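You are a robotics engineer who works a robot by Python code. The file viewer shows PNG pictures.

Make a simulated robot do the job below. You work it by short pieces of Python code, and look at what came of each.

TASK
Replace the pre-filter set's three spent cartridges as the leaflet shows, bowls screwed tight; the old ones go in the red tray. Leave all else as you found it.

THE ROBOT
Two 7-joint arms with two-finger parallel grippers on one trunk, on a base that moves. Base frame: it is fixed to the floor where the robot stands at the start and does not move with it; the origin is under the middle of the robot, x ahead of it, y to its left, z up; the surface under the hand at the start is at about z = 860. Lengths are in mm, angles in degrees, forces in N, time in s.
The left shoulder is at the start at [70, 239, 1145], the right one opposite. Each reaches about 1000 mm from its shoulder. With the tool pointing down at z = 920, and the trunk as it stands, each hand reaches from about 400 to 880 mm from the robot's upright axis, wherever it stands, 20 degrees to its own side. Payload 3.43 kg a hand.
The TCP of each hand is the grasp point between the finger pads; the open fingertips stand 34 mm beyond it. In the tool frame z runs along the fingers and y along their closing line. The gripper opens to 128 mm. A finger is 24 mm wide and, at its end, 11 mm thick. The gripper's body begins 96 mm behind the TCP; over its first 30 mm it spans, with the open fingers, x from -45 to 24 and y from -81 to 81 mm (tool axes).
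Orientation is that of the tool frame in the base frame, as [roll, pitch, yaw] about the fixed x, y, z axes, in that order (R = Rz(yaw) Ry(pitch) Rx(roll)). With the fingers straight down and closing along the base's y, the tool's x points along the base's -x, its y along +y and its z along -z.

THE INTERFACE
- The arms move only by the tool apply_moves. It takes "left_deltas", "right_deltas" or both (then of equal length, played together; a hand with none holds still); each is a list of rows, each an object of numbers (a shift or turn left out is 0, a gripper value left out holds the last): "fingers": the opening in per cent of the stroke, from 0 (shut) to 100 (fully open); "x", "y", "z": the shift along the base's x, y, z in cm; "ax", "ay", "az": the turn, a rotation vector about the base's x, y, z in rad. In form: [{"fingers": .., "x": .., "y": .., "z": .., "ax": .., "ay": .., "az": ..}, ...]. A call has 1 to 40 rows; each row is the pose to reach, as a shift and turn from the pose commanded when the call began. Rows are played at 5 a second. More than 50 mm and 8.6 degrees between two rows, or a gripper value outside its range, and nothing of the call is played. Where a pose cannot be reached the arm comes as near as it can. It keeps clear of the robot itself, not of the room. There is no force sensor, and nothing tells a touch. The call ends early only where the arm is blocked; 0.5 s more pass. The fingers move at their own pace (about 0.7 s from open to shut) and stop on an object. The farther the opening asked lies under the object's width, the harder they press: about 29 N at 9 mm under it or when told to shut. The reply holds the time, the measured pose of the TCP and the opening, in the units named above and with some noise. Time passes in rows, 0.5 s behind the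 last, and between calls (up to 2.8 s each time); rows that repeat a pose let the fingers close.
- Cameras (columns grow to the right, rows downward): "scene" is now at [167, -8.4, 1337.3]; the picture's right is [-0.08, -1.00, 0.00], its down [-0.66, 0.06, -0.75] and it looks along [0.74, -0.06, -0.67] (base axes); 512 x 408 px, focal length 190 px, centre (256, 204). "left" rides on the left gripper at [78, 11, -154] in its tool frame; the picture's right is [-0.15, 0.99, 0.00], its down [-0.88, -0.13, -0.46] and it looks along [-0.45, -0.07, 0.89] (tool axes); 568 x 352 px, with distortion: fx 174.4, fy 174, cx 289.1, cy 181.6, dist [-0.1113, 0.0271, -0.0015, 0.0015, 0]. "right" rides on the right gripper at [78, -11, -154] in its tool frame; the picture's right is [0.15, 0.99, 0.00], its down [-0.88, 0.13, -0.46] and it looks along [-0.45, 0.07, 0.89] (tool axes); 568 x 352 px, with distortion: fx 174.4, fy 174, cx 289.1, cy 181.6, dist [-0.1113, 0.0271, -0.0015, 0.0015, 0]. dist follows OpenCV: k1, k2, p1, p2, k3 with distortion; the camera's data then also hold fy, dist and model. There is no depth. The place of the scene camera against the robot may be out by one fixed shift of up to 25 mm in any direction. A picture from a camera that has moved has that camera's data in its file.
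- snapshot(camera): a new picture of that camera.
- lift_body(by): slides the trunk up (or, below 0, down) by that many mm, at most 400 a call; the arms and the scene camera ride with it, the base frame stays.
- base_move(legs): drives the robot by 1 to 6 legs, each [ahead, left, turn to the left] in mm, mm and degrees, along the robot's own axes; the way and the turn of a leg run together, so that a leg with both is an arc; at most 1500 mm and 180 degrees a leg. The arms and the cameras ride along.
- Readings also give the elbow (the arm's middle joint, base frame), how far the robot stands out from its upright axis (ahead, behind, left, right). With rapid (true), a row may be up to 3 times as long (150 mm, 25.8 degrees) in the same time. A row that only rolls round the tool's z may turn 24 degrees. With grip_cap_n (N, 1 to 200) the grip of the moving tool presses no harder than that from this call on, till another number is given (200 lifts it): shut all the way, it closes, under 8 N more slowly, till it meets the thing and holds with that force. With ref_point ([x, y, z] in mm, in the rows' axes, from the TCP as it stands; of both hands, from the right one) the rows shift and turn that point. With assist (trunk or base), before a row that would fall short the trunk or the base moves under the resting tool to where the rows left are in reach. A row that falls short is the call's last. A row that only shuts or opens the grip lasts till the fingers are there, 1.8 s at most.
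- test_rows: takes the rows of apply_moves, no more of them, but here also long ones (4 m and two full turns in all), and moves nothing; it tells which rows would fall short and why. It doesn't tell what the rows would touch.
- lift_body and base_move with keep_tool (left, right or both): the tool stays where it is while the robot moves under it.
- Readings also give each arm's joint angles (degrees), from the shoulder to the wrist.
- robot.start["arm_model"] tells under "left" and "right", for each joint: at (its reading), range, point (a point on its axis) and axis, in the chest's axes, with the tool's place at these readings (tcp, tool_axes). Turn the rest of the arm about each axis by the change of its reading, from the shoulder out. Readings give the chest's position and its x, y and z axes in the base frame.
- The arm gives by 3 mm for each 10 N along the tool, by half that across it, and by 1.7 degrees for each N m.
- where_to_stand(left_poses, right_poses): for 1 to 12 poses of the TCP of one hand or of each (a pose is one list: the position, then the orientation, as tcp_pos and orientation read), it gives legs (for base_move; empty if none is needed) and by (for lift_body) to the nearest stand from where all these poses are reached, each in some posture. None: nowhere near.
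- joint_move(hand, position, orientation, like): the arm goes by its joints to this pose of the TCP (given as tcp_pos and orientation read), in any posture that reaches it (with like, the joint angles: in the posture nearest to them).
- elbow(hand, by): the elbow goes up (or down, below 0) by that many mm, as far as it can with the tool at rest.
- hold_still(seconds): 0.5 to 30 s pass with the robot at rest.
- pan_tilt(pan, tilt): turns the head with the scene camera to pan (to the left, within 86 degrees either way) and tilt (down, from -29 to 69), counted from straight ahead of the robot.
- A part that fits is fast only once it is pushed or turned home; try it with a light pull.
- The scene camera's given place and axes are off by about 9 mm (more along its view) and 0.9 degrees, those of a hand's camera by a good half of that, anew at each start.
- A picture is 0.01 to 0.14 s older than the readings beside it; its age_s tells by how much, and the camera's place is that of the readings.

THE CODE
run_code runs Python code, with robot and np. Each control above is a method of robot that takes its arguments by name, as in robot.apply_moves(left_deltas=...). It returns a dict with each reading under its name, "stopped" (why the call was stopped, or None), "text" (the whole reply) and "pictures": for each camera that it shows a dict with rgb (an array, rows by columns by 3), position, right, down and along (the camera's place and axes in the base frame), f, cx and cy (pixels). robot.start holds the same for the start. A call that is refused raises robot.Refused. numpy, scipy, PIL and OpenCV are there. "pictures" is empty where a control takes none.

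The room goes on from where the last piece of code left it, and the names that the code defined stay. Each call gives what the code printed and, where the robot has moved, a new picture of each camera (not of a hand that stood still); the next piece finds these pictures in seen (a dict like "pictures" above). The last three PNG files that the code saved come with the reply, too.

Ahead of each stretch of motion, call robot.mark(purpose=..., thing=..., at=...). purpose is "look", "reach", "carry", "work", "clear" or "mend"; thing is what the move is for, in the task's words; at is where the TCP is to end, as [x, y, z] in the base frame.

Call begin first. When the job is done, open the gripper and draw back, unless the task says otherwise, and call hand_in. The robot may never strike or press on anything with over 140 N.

Request:
begin()

```text
The code runs in /workdir/runs/start0.
t: 0.0
left_tcp_pos: [504.7, 330.2, 1173.4]
left_orientation: [-179.9, -0.2, -180.0]
left_finger_gap: 128.0
left_joint angles: [112.5, 54.6, -76.9, 106.9, 113.4, -115.2, 59.1]
left_elbow: [321.4, 569.6, 1259.6]
right_tcp_pos: [426.3, -116.5, 1123.0]
right_orientation: [180.0, 0.0, 180.0]
right_finger_gap: 128.1
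right_joint angles: [96.4, 28.0, -58.2, 123.1, -64.5, 115.0, -77.6]
right_elbow: [459.5, -418.3, 1203.3]
trunk travel left (down, up): [-625.0, 315.0]
robot x, y, heading: [0.1, 2.9, 0.0]
stands out: [560.0, 299.0, 650.0, 496.0]
chest position: [5.4, 1.3, 1145.4]
chest axes: [[1.0, 0.0, -0.0038], [0.0, 1.0, -0.0008], [0.0038, 0.0008, 1.0]]
head pan, tilt: [-4.9, 41.5]
at 0 s; pictures: scene, right, left
```

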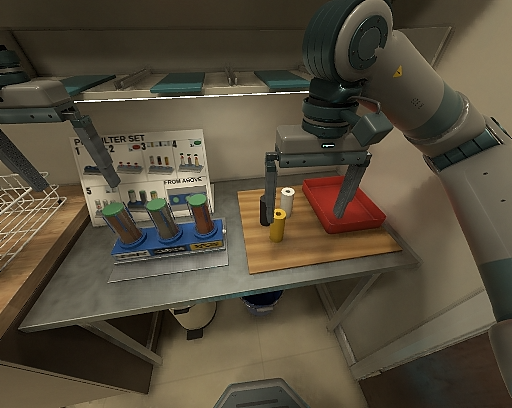

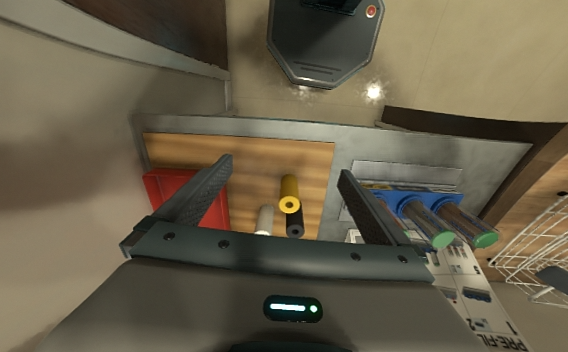

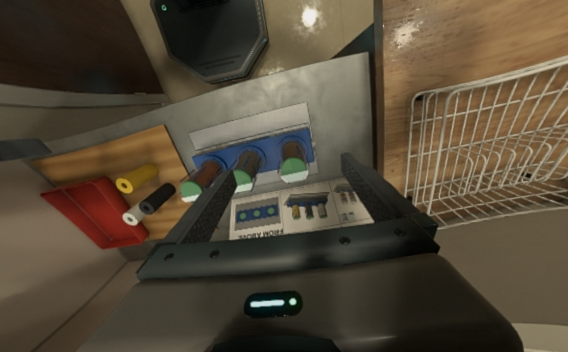

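```python
from PIL import Image
import cv2, os
print(os.getcwd())
print(robot.start.keys())
print(robot.start['arm_model'])
P=robot.start['pictures']
for k,v in P.items():
    print(k,{a:b for a,b in v.items() if a!='rgb'})
def crop(p,box,s,name):
    im=Image.fromarray(p['rgb'] if isinstance(p,dict) else p).crop(box)
    im=im.resize((int(im.width*s),int(im.height*s)),Image.LANCZOS); im.save(name)
crop(P['scene'],(60,115,240,295),6,'a.png')
crop(P['scene'],(220,150,430,300),5,'b.png')
crop(P['left'],(160,90,400,260),5,'c.png')
```

```text
/workdir/runs/start0
dict_keys(['stopped', 'text', 't', 'left_tcp_pos', 'left_orientation', 'left_finger_gap', 'left_joint angles', 'left_elbow', 'right_tcp_pos', 'right_orientation', 'right_finger_gap', 'right_joint angles', 'right_elbow', 'trunk travel left (down, up)', 'robot x, y, heading', 'stands out', 'chest position', 'chest axes', 'head pan, tilt', 'pictures', 'arm_model'])
{'left': {'at': [112.48, 54.59, -76.86, 106.85, 113.38, -115.2, 59.09], 'range': [[-66.0, 170.0], [-23.0, 147.0], [-147.0, 147.0], [2.0, 144.0], [-164.0, 164.0], [-115.0, 115.0], [-172.0, 172.0]], 'point': [[65.6, 162.3, 0.7], [65.6, 238.5, 0.8], [134.3, 343.2, 29.6], [315.6, 569.2, 113.7], [388.2, 505.6, 171.7], [493.9, 327.9, 269.8], [494.3, 327.9, 214.8]], 'axis': [[0.0, -1.0, -0.0008], [-0.386, -0.0008, 0.9225], [-0.5345, -0.8149, -0.2243], [0.5467, -0.131, -0.827], [-0.4619, 0.7766, -0.4284], [-0.858, -0.5136, -0.006], [-0.0066, -0.0007, 1.0]], 'slides': [False, False, False, False, False, False, False], 'tcp': [495.5, 328.0, 33.8], 'tool_axes': [[-1.0, 0.0, -0.0066], [0.0, 1.0, 0.0007], [0.0066, 0.0007, -1.0]]}, 'right': {'at': [96.37, 28.0, -58.19, 123.07, -64.52, 115.03, -77.59], 'range': [[-66.0, 170.0], [-23.0, 147.0], [-147.0, 147.0], [2.0, 144.0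], [-164.0, 164.0], [-115.0, 115.0], [-172.0, 172.0]], 'point': [[65.6, -164.2, 0.5], [65.6, -240.4, 0.4], [178.3, -300.7, 13.4], [452.3, -417.0, 62.3], [461.1, -321.3, 120.7], [415.9, -118.8, 217.4], [416.3, -118.7, 162.4]], 'axis': [[0.0, -1.0, -0.0008], [0.1148, 0.0008, -0.9934], [0.8771, -0.4695, 0.1009], [-0.3433, -0.4661, 0.8154], [-0.1972, 0.8846, 0.4226], [-0.9767, -0.2147, -0.0064], [0.0064, 0.0008, -1.0]], 'slides': [False, False, False, False, False, False, False], 'tcp': [417.4, -118.6, -18.6], 'tool_axes': [[-1.0, 0.0002, -0.0064], [0.0002, 1.0, 0.0008], [0.0064, 0.0008, -1.0]]}}
scene {'position': array([ 167. ,   -8.4, 1337.3]), 'right': array([-0.0848, -0.9964,  0.0011]), 'down': array([-0.6627,  0.0556, -0.7468]), 'along': array([ 0.7441, -0.0641, -0.665 ]), 'f': 189.8, 'cx': 256.0, 'cy': 204.0, 'age_s': 0.048}
right {'position': array([ 348.6, -127.6, 1275.2]), 'right': array([-0.1449,  0.9895, -0.0022]), 'down': array([0.8811, 0.13  , 0.4547]), 'along': array([ 0.4501,  0.064 , -0.8907]), 'f': 174.4, 'cx': 289.1, 'cy': 181.6, 'fy': 174.0, 'dist': array([-0.1113,  0.0271, -0.0015,  0.0015,  0.    ]), 'model': 'radial', 'age_s': 0.028}
left {'position': array([ 426.1,  342.2, 1327.7]), 'right': array([ 1.455e-01,  9.893e-01, -4.000e-04]), 'down': array([ 0.881 , -0.1294,  0.455 ]), 'along': array([ 0.4501, -0.0665, -0.8905]), 'f': 174.4, 'cx': 289.1, 'cy': 181.6, 'fy': 174.0, 'dist': array([-0.1113,  0.0271, -0.0015,  0.0015,  0.    ]), 'model': 'radial', 'age_s': 0.039}
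at 0 s; pictures: a.png, b.png, c.png
```

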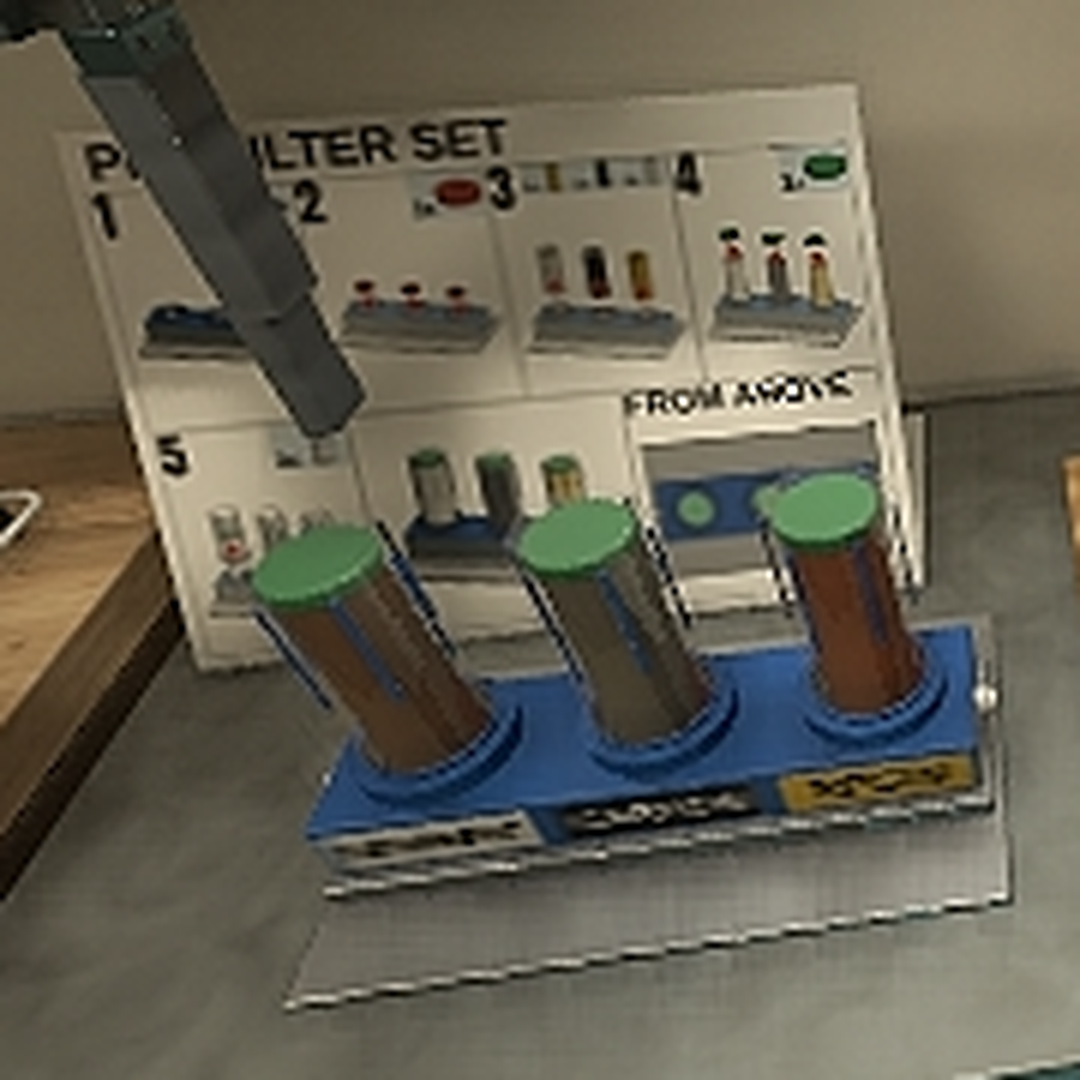

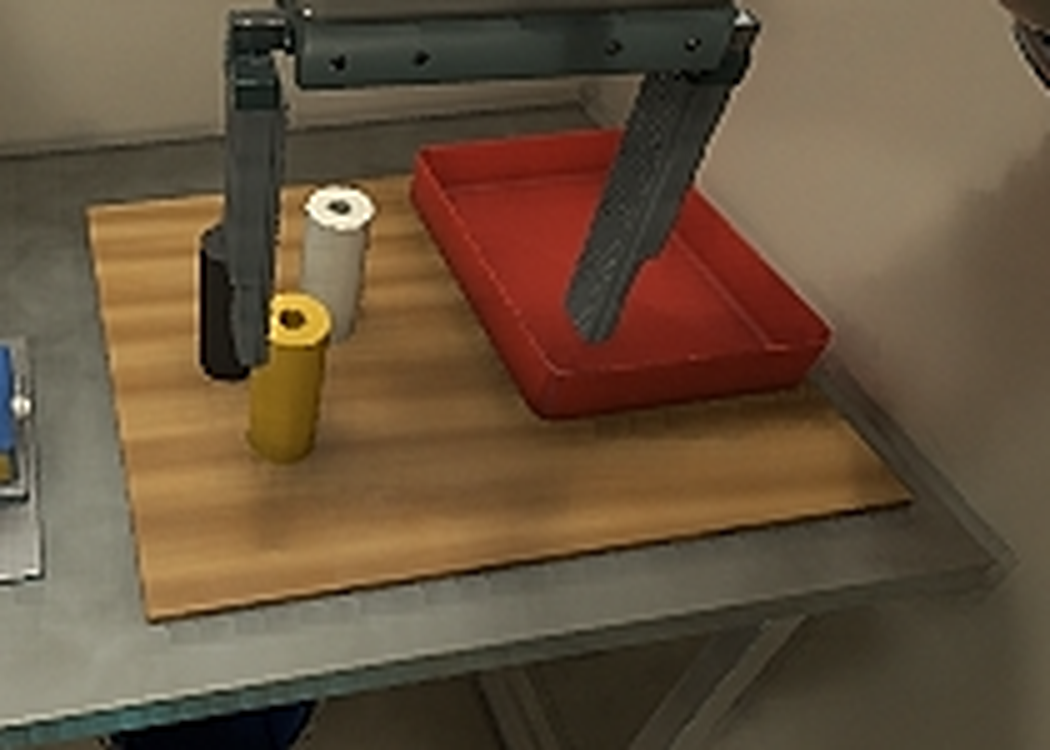

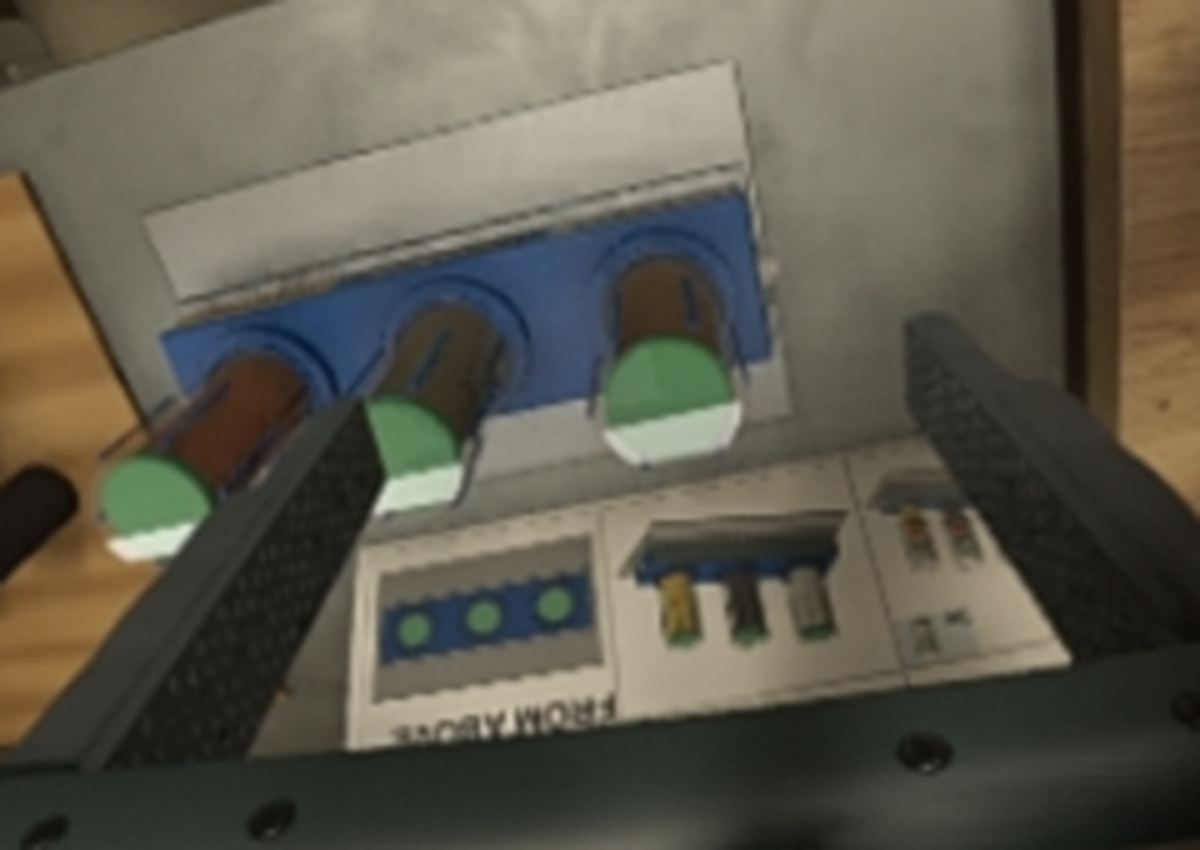

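```python
from scipy.spatial.transform import Rotation as Rot
np.set_printoptions(precision=1,suppress=True)
def camR(p): return np.array([p['right'],p['down'],p['along']])
def K(p): return np.array([[p['f'],0,p['cx']],[0,p.get('fy',p['f']),p['cy']],[0,0,1.]])
def D(p): return np.array(p.get('dist',np.zeros(5)),float)
def ray(p,u,v):
    x=cv2.undistortPointsIter(np.array([[[u,v]]],float),K(p),D(p),None,None,(cv2.TERM_CRITERIA_COUNT|cv2.TERM_CRITERIA_EPS,100,1e-9))[0,0]
    d=camR(p).T@np.array([x[0],x[1],1]); return d/np.linalg.norm(d)
def proj(p,X):
    X=np.atleast_2d(np.array(X,float)); c=(X-p['position'])@camR(p).T
    uv,_=cv2.projectPoints(c,np.zeros(3),np.zeros(3),K(p),D(p)); return uv[:,0,:].squeeze()
def onz(p,u,v,z):
    d=ray(p,u,v); return p['position']+d*(z-p['position'][2])/d[2]
def tri(*obs):
    A=np.zeros((3,3));b=np.zeros(3)
    for p,u,v in obs:
        d=ray(p,u,v);M=np.eye(3)-np.outer(d,d);A+=M;b+=M@p['position']
    X=np.linalg.solve(A,b)
    return X,[np.round(proj(p,X)-[u,v],1) for p,u,v in obs]
def avg(cam,n=8):
    ps=[robot.snapshot(camera=cam)['pictures'][cam] for i in range(n)]
    p=dict(ps[-1]); p['rgb']=np.mean([q['rgb'].astype(float) for q in ps],0).round().astype(np.uint8)
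    for k in ['position','right','down','along']: p[k]=np.mean([q[k] for q in ps],0)
    return p
S0=avg('scene');L0=avg('left');R0=avg('right')
def gcrop(p,box,s,name,step=10,pts=None,gain=1.0):
    from PIL import ImageDraw
    a=p['rgb'] if isinstance(p,dict) else p
    a=np.clip(a.astype(float)*gain,0,255).astype(np.uint8)
    im=Image.fromarray(a).crop(box)
    im=im.resize((int(im.width*s),int(im.height*s)),Image.BICUBIC)
    d=ImageDraw.Draw(im)
    if step:
        for u in range(-(-box[0]//step)*step,box[2],step):
            x=(u-box[0]+.5)*s; d.line([(x,0),(x,8)],fill=(255,255,0)); d.text((x-8,9),str(u),fill=(255,255,0))
        for v in range(-(-box[1]//step)*step,box[3],step):
            y=(v-box[1]+.5)*s; d.line([(0,y),(8,y)],fill=(255,255,0)); d.text((10,y-5),str(v),fill=(255,255,0))
    if pts is not None:
        for (u,v) in np.atleast_2d(pts):
            x=(u-box[0]+.5)*s;y=(v-box[1]+.5)*s; d.ellipse([x-1.5,y-1.5,x+1.5,y+1.5],fill=(255,0,255))
    im.save(name)
gcrop(S0,(70,120,220,230),8,'a.png',gain=1.3)
gcrop(R0,(240,150,520,280),4.5,'b.png')
gcrop(L0,(30,90,330,260),4.5,'c.png')
```

```text
at 0 s; pictures: a.png, b.png, c.png
```

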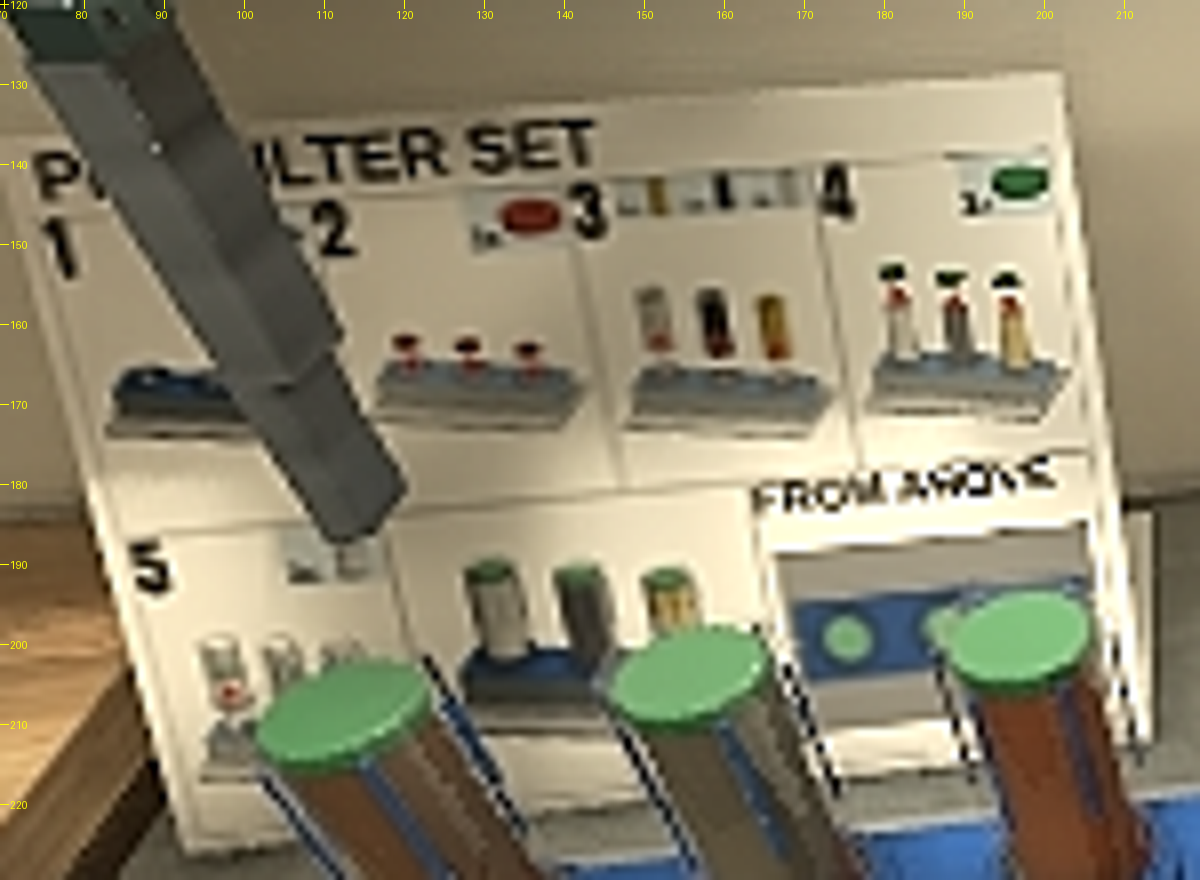

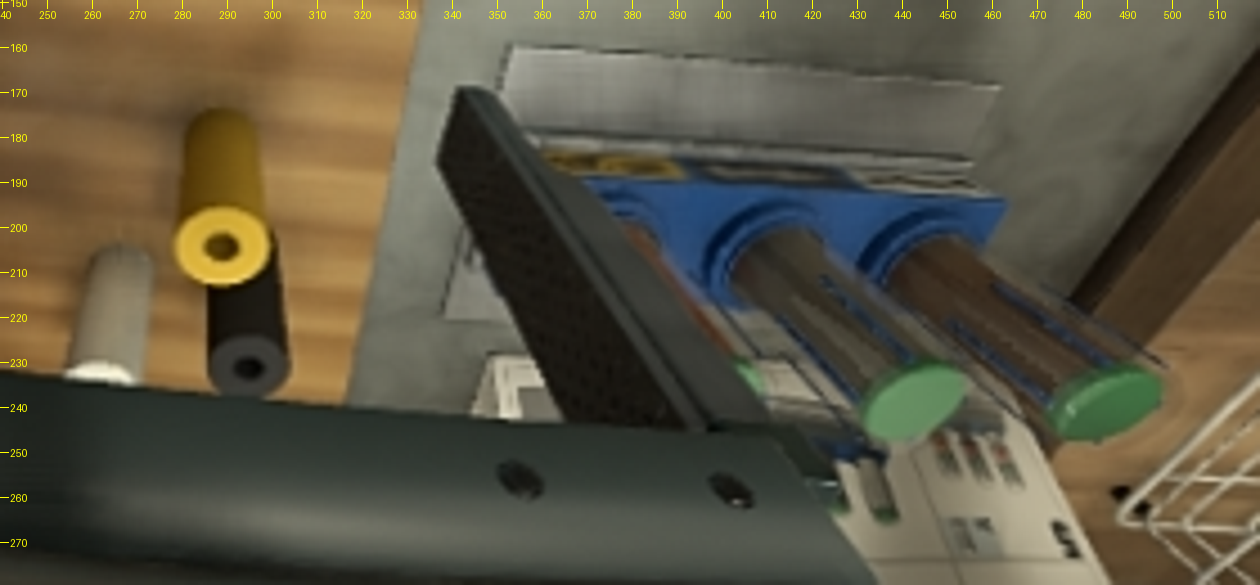

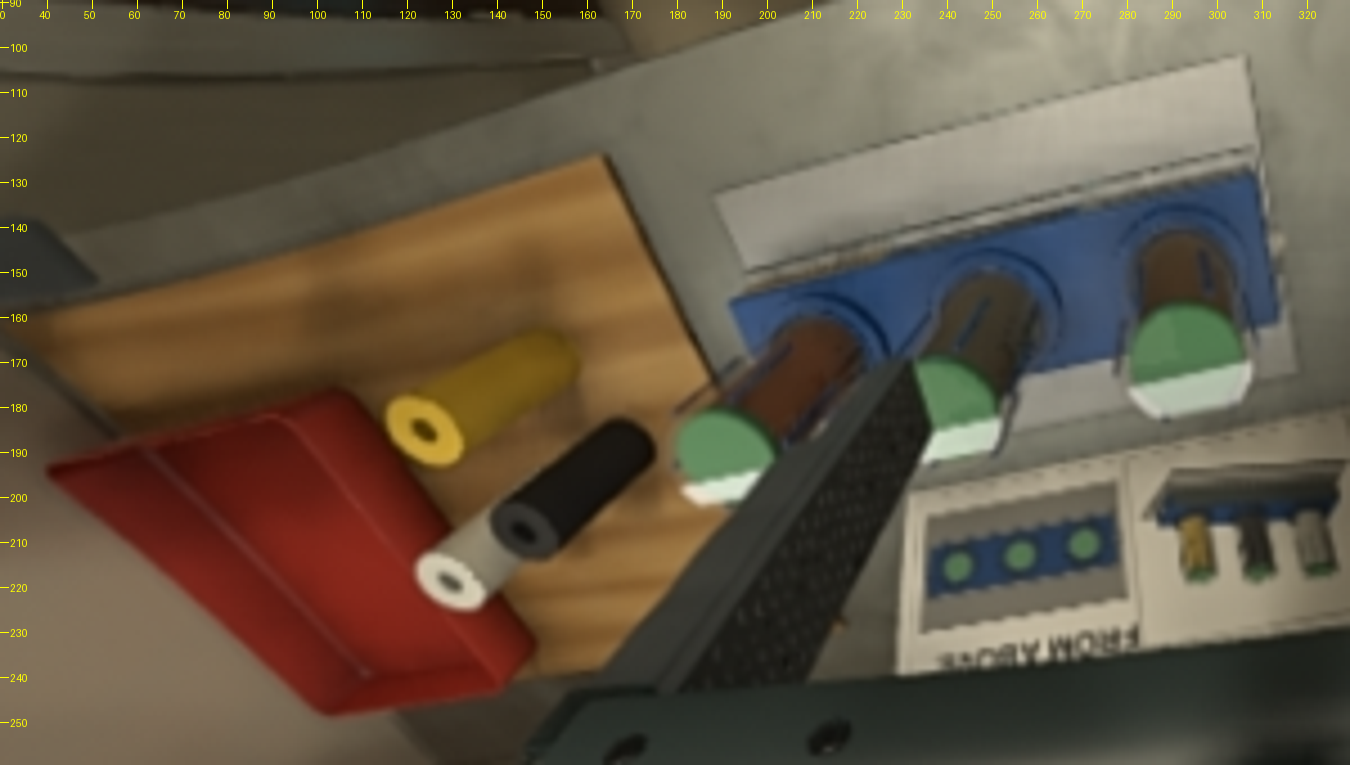

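```python
gcrop(S0,(85,185,245,300),7.5,'a.png',gain=1.3)
gcrop(S0,(225,165,425,290),6,'b.png',gain=1.3)
print('cap1',tri((S0,112.3,208),(L0,293.5,167.5),(R0,485,238)))
print('cap2',tri((S0,155.3,203.5),(R0,442.5,238.5)))
print('cap3',tri((S0,196.5,199),(L0,190.5,189.5)))
print('yel',tri((S0,278,213.3),(L0,123.8,185),(R0,288.7,204)))
print('blk',tri((L0,145.5,207.5),(R0,294.7,231)))
print('wh',tri((S0,287.4,191),(L0,129.5,218.7)))
print('plate fl',tri((S0,107.5,282.3),(L0,306.3,102),(R0,461.7,168.6)))
print('plate fr',tri((S0,228.2,264.8),(L0,188.3,132.8),(R0,353.3,159.2)))
print('board fl',tri((S0,249.5,273.5),(L0,163.5,124)))
```

```text
cap1 (array([ 550.3,  329.9, 1019.3]), [array([-4.1, -3.1]), array([-1.2, -1.3]), array([-5.5, -2.8])])
cap2 (array([ 546.8,  213.8, 1030.9]), [array([-1.4, -3.7]), array([-2.3, -4.7])])
cap3 (array([ 566.3,  113.1, 1016.7]), [array([ 0.9, -2. ]), array([ 1.2, -2.5])])
yel (array([ 551.3, -102.3,  967.7]), [array([-0.6, -3.6]), array([ 1.3, -2.1]), array([-1.3, -2.5])])
blk (array([624.7, -75.2, 976. ]), [array([ 0.1, -0.4]), array([-0.1,  0.4])])
wh (array([ 655.3, -156.4,  962.2]), [array([ 0.8, -2.8]), array([ 1.8, -3. ])])
plate fl (array([447.8, 381.1, 842.9]), [array([-4.2, -2.5]), array([-0.9, -0.5]), array([-3.7, -2.1])])
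plate fr (array([470.2,  50.9, 850. ]), [array([-1.9, -3. ]), array([ 0.1, -1.6]), array([-2.4, -1.9])])
board fl (array([435.1, -15.4, 845.3]), [array([ 0.6, -1.3]), array([ 0.6, -1.2])])
at 0 s; pictures: a.png, b.png
```

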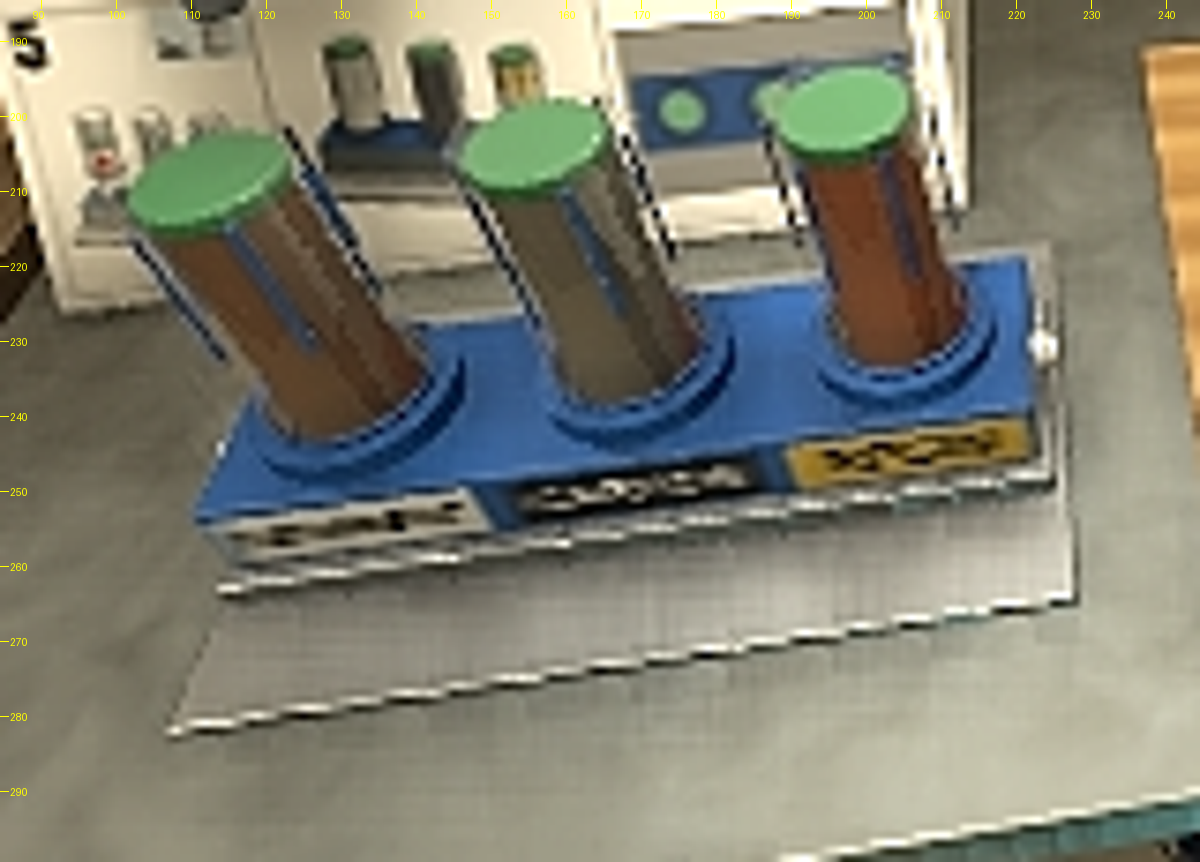

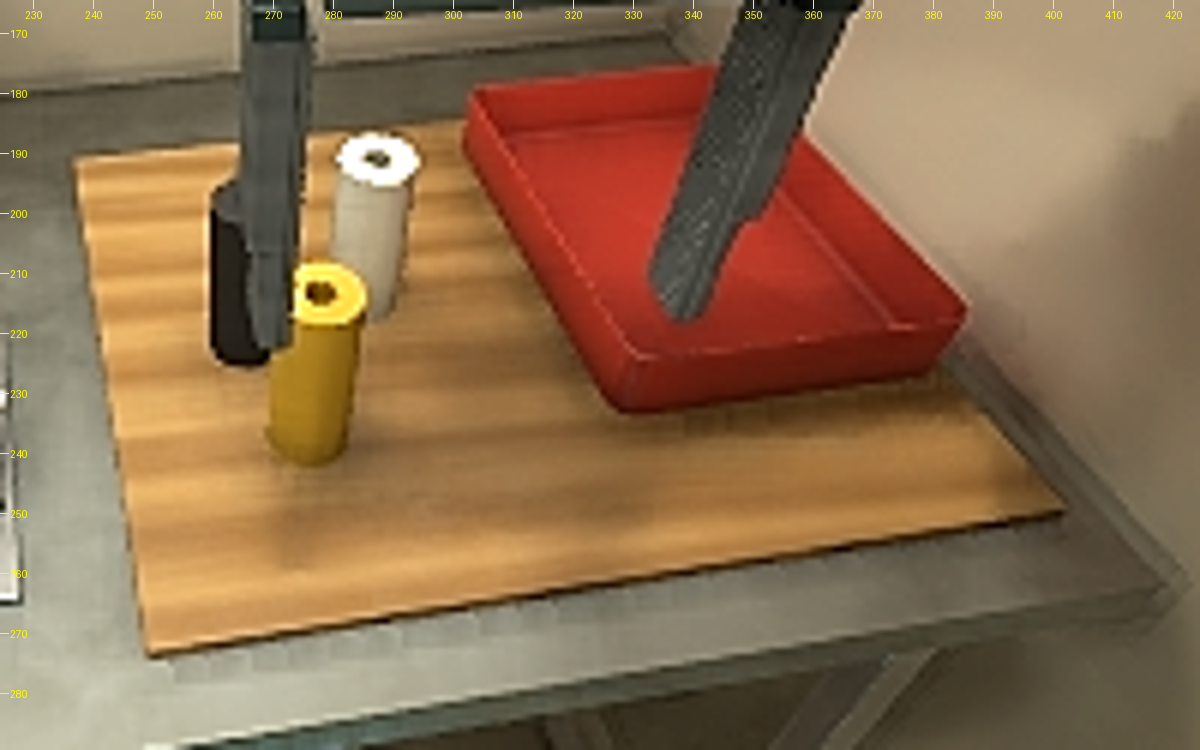

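```python
gcrop(S0,(0,0,512,200),2.6,'a.png',step=20,gain=1.4)
gcrop(S0,(0,150,512,408),2.6,'b.png',step=20,gain=1.4)
for nm,(u,v) in dict(table_fl=(18,329),table_fr=(420,261),table_br=(335,170),back=(225,179.5),leafl_bl=(93,226),leafl_br=(212,212),counter=(88,212),boardbl=(237,191),boardfr=(402,249.5),tray_fl=(328,233),tray_fr=(380,227)).items():
    print(nm,onz(S0,u,v,855))
for x in (600,650,700,750,800):
    d=ray(S0,190,97); print(x,S0['position']+d*(x-167)/d[0])
```

```text
table_fl [339.4 500.4 855. ]
table_fr [ 423.2 -501.6  855. ]
table_br [ 919.  -452.6  855. ]
back [882.2  69.2 855. ]
leafl_bl [641.4 503.1 855. ]
leafl_br [676.4 108.7 855. ]
counter [714.1 558.8 855. ]
boardbl [793.9  16.6 855. ]
boardfr [ 464.4 -475.9  855. ]
tray_fl [ 545.2 -277.   855. ]
tray_fr [ 555.8 -461.   855. ]
600 [ 600.    86.4 1245.1]
650 [ 650.    97.3 1234.4]
700 [ 700.   108.2 1223.8]
750 [ 750.   119.2 1213.1]
800 [ 800.   130.1 1202.5]
at 0 s; pictures: a.png, b.png
```

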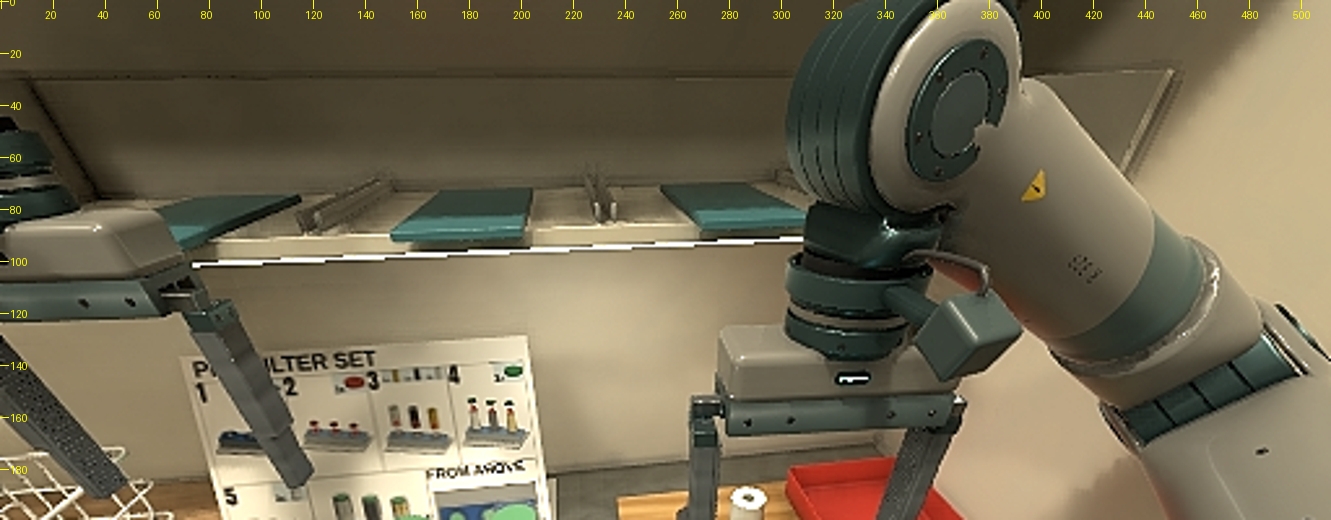

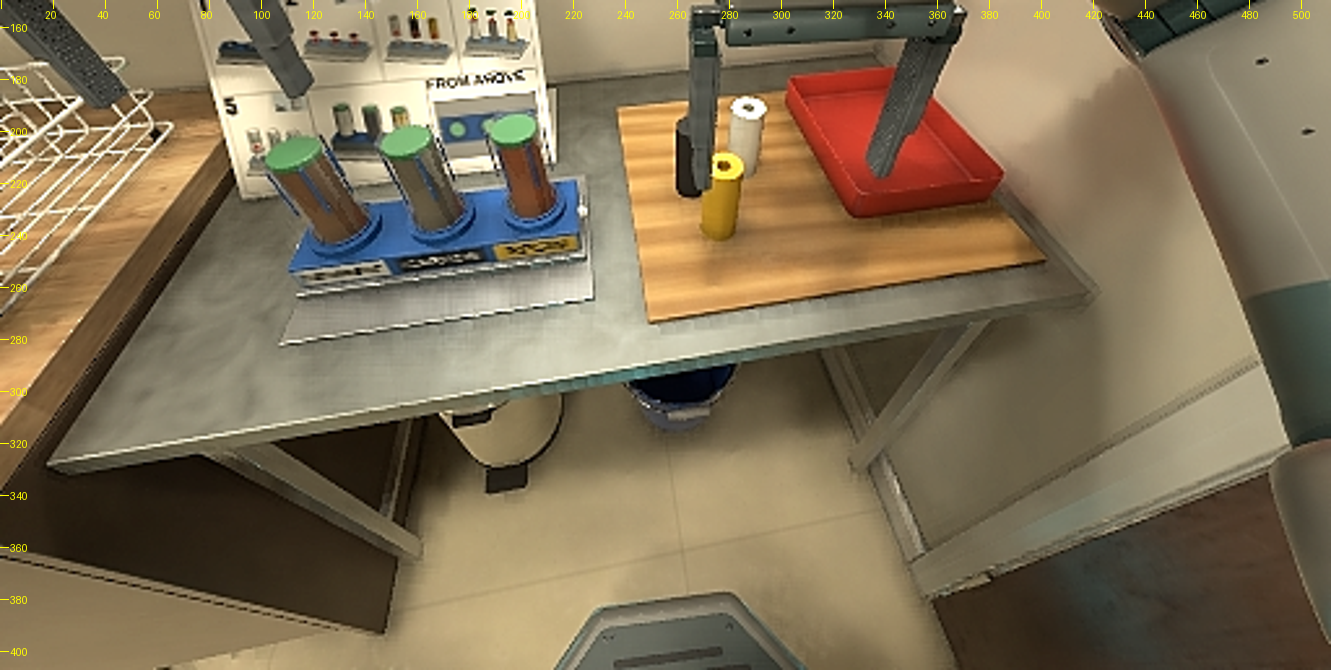

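```python
AM=robot.start['arm_model']
def state():
    return robot.snapshot(camera='scene')
st=state()
print(st['text'])
def fk(hand,q,st):
    m=AM[hand];T=np.eye(4);pts=[]
    for i in range(7):
        a=np.array(m['axis'][i]);a=a/np.linalg.norm(a);p=np.array(m['point'][i])
        pts.append((T@np.r_[p,1])[:3])
        R=Rot.from_rotvec(a*np.radians(q[i]-m['at'][i])).as_matrix()
        A=np.eye(4);A[:3,:3]=R;A[:3,3]=p-R@p;T=T@A
    C=np.array(st['chest axes']).T;c=np.array(st['chest position'])
    tcp=C@(T@np.r_[m['tcp'],1])[:3]+c
    Rt=C@T[:3,:3]@np.array(m['tool_axes']).T
    return tcp,Rt,[C@p+c for p in pts]
print(fk('left',st['left_joint angles'],st))
print(robot.where_to_stand(left_poses=[[555,330,1000,180,0,180],[555,330,1160,180,0,180],[560,113,1160,180,0,180],[560,113,900,180,0,180],[430,440,900,180,0,180],[620,-300,960,180,0,180],[655,-156,950,180,0,180]])['text'])
gcrop(S0,(255,130,385,230),9,'a.png',gain=1.4)
gcrop(S0,(0,70,140,200),8,'b.png',gain=1.4)
gcrop(L0,(120,130,460,330),4,'c.png',gain=1.6)
```

```text
taken
Traceback (most recent call last):
  File "code5", line 18, in <module>
    print(fk('left',st['left_joint angles'],st))
                    ~~^^^^^^^^^^^^^^^^^^^^^
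KeyError: 'left_joint angles'
at 0 s; pictures: none, as the robot has not moved
```

```python
print(st.keys())
st=robot.start
print(fk('left',st['left_joint angles'],st))
print(robot.where_to_stand(left_poses=[[555,330,1000,180,0,180],[555,330,1160,180,0,180],[560,113,1160,180,0,180],[560,113,900,180,0,180],[430,440,900,180,0,180],[620,-300,960,180,0,180],[655,-156,950,180,0,180]]))
gcrop(S0,(255,130,385,230),9,'a.png',gain=1.4)
gcrop(S0,(0,70,140,200),8,'b.png',gain=1.4)
gcrop(L0,(120,130,460,330),4,'c.png',gain=1.6)
```

```text
dict_keys(['stopped', 'text', 'taken', 'pictures'])
(array([ 500.8,  329.3, 1176.9]), array([[-1.,  0.,  0.],
       [ 0.,  1.,  0.],
       [-0.,  0., -1.]]), [array([  71. ,  163.6, 1145.7]), array([  71. ,  239.8, 1145.8]), array([ 139.8,  344.5, 1174.2]), array([ 321.4,  570.6, 1257.5]), array([ 394.2,  507. , 1315.2]), array([ 500.2,  329.3, 1412.9]), array([ 500.3,  329.3, 1357.9])])
{'stopped': None, 'text': 'legs: [[75.0, -150.0, 0.0]]\nby: 0.0', 'legs': [[75.0, -150.0, 0.0]], 'by': 0.0, 'pictures': {}}
at 0 s; pictures: scene, a.png, b.png, c.png
```

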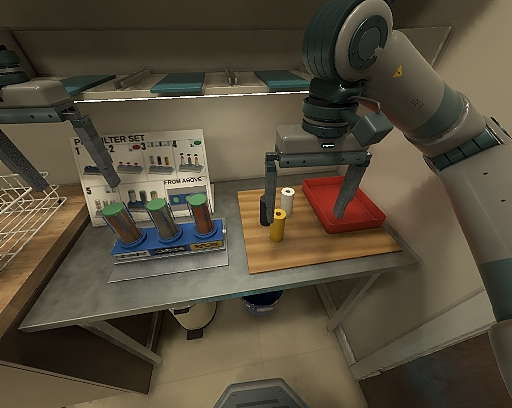

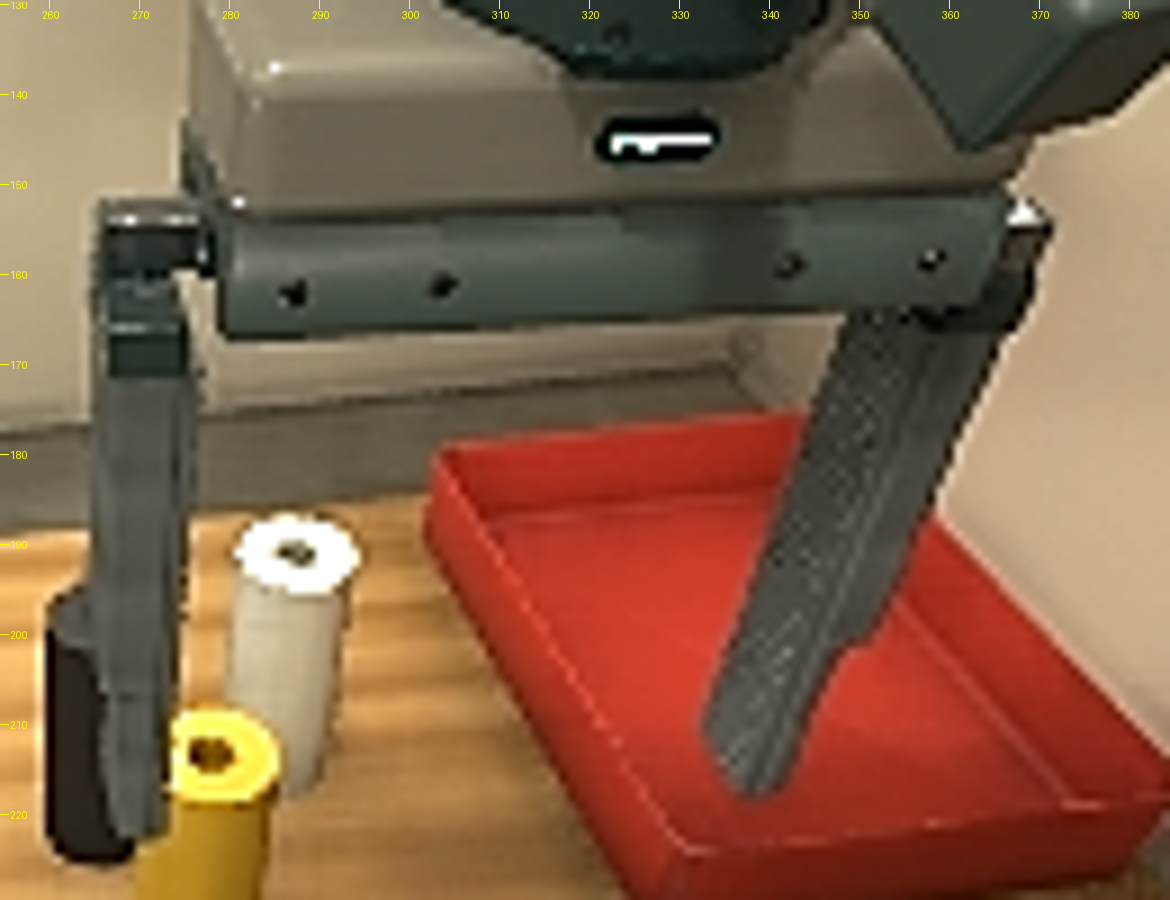

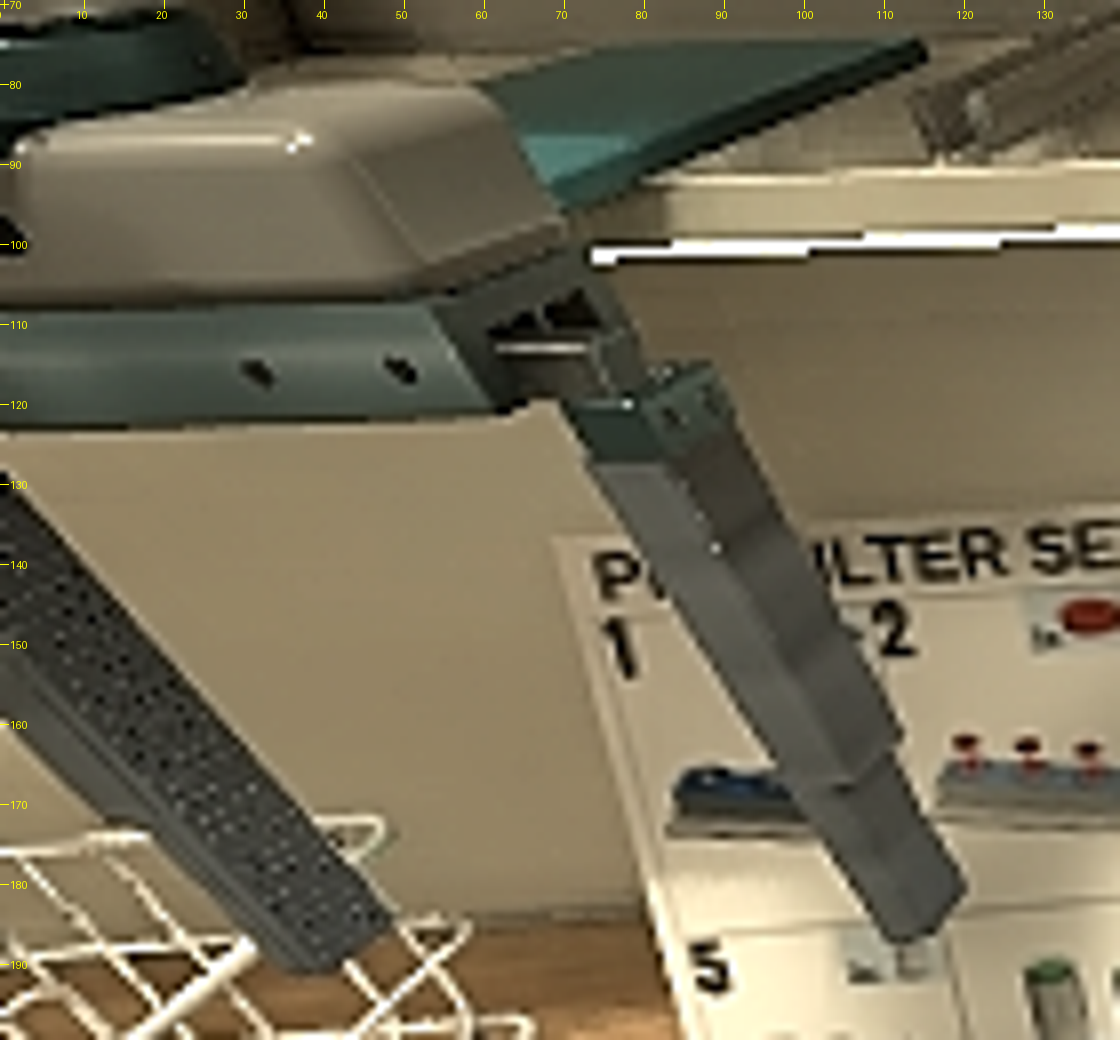

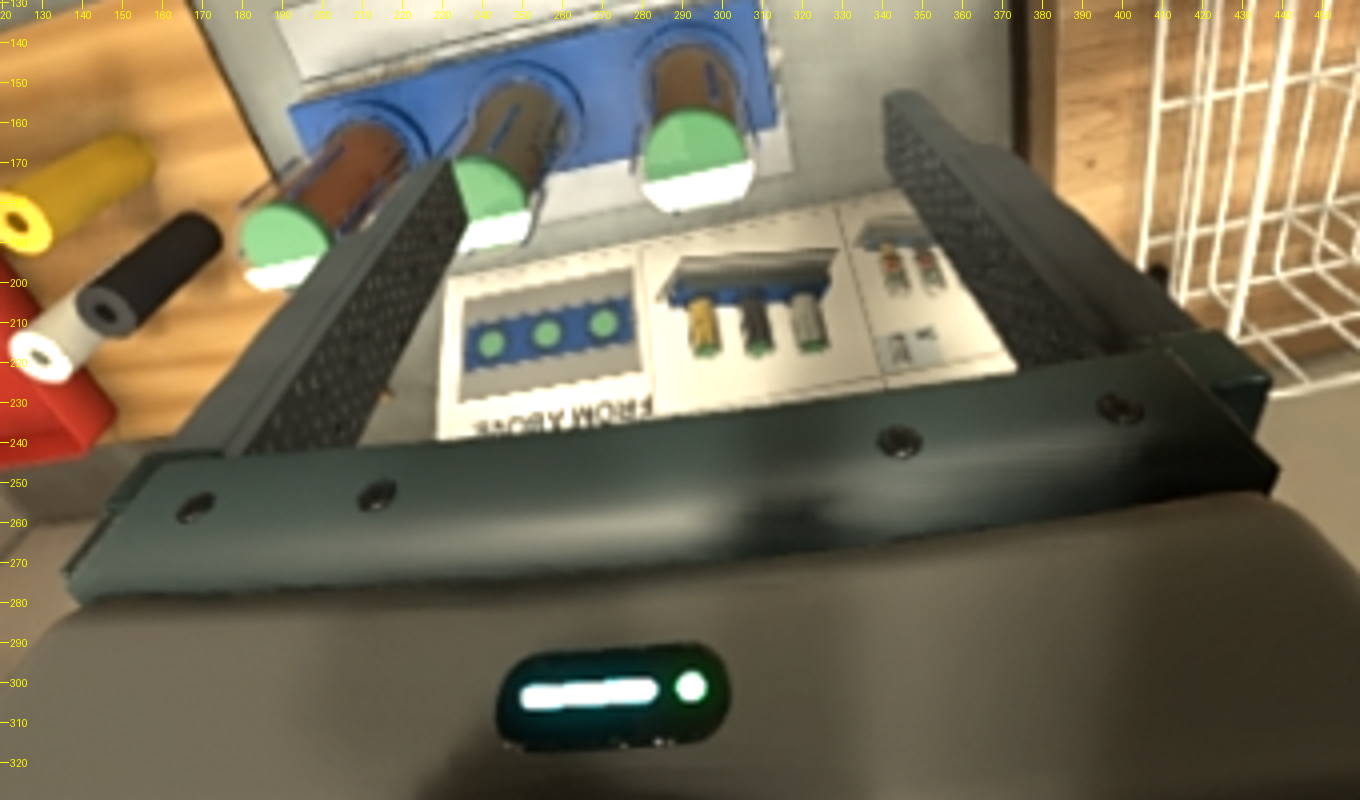

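```python
from scipy.optimize import least_squares
def blob(p,u,v,r=4,dark=True):
    g=p['rgb'].astype(float).mean(2)
    for _ in range(3):
        u0,v0=int(round(u)),int(round(v))
        w=g[v0-r:v0+r+1,u0-r:u0+r+1]
        bg=np.median(np.r_[w[0],w[-1],w[:,0],w[:,-1]])
        m=np.clip((bg-w) if dark else (w-bg),0,None); m=np.clip(m-0.25*m.max(),0,None)
        yy,xx=np.mgrid[-r:r+1,-r:r+1]
        u=u0+(m*xx).sum()/m.sum();v=v0+(m*yy).sum()/m.sum()
    return round(u,2),round(v,2)
print([blob(R0,*a,r=7) for a in [(170,236),(224,244),(355,256.3),(401.8,258.3)]])
print([blob(L0,*a,r=7) for a in [(168.5,256.2),(213.7,253),(344,239.7),(399.5,231.7)]])
gcrop(R0,(120,110,360,280),5.5,'a.png',gain=1.4)
gcrop(R0,(330,100,568,280),5.5,'b.png',gain=1.4)
gcrop(L0,(170,30,400,200),5.5,'c.png',gain=1.4)
# noise of given camera poses
ps=[robot.snapshot(camera='left')['pictures']['left'] for i in range(6)]
for p in ps: print(p['position'],np.round(p['along']*1000,1))
```

```text
[(np.float64(169.04), np.float64(235.45)), (np.float64(223.39), np.float64(243.3)), (np.float64(354.99), np.float64(255.8)), (np.float64(401.92), np.float64(258.33))]
[(np.float64(168.8), np.float64(255.91)), (np.float64(214.02), np.float64(253.16)), (np.float64(344.1), np.float64(239.79)), (np.float64(400.72), np.float64(232.16))]
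[ 426.1  342.2 1327.7] [ 450.1  -66.5 -890.5]
[ 426.1  342.2 1327.7] [ 450.1  -66.5 -890.5]
[ 426.1  342.2 1327.7] [ 450.1  -66.5 -890.5]
[ 426.1  342.2 1327.7] [ 450.1  -66.5 -890.5]
[ 426.1  342.2 1327.7] [ 450.1  -66.5 -890.5]
[ 426.1  342.2 1327.7] [ 450.1  -66.5 -890.5]
at 0 s; pictures: a.png, b.png, c.png
```

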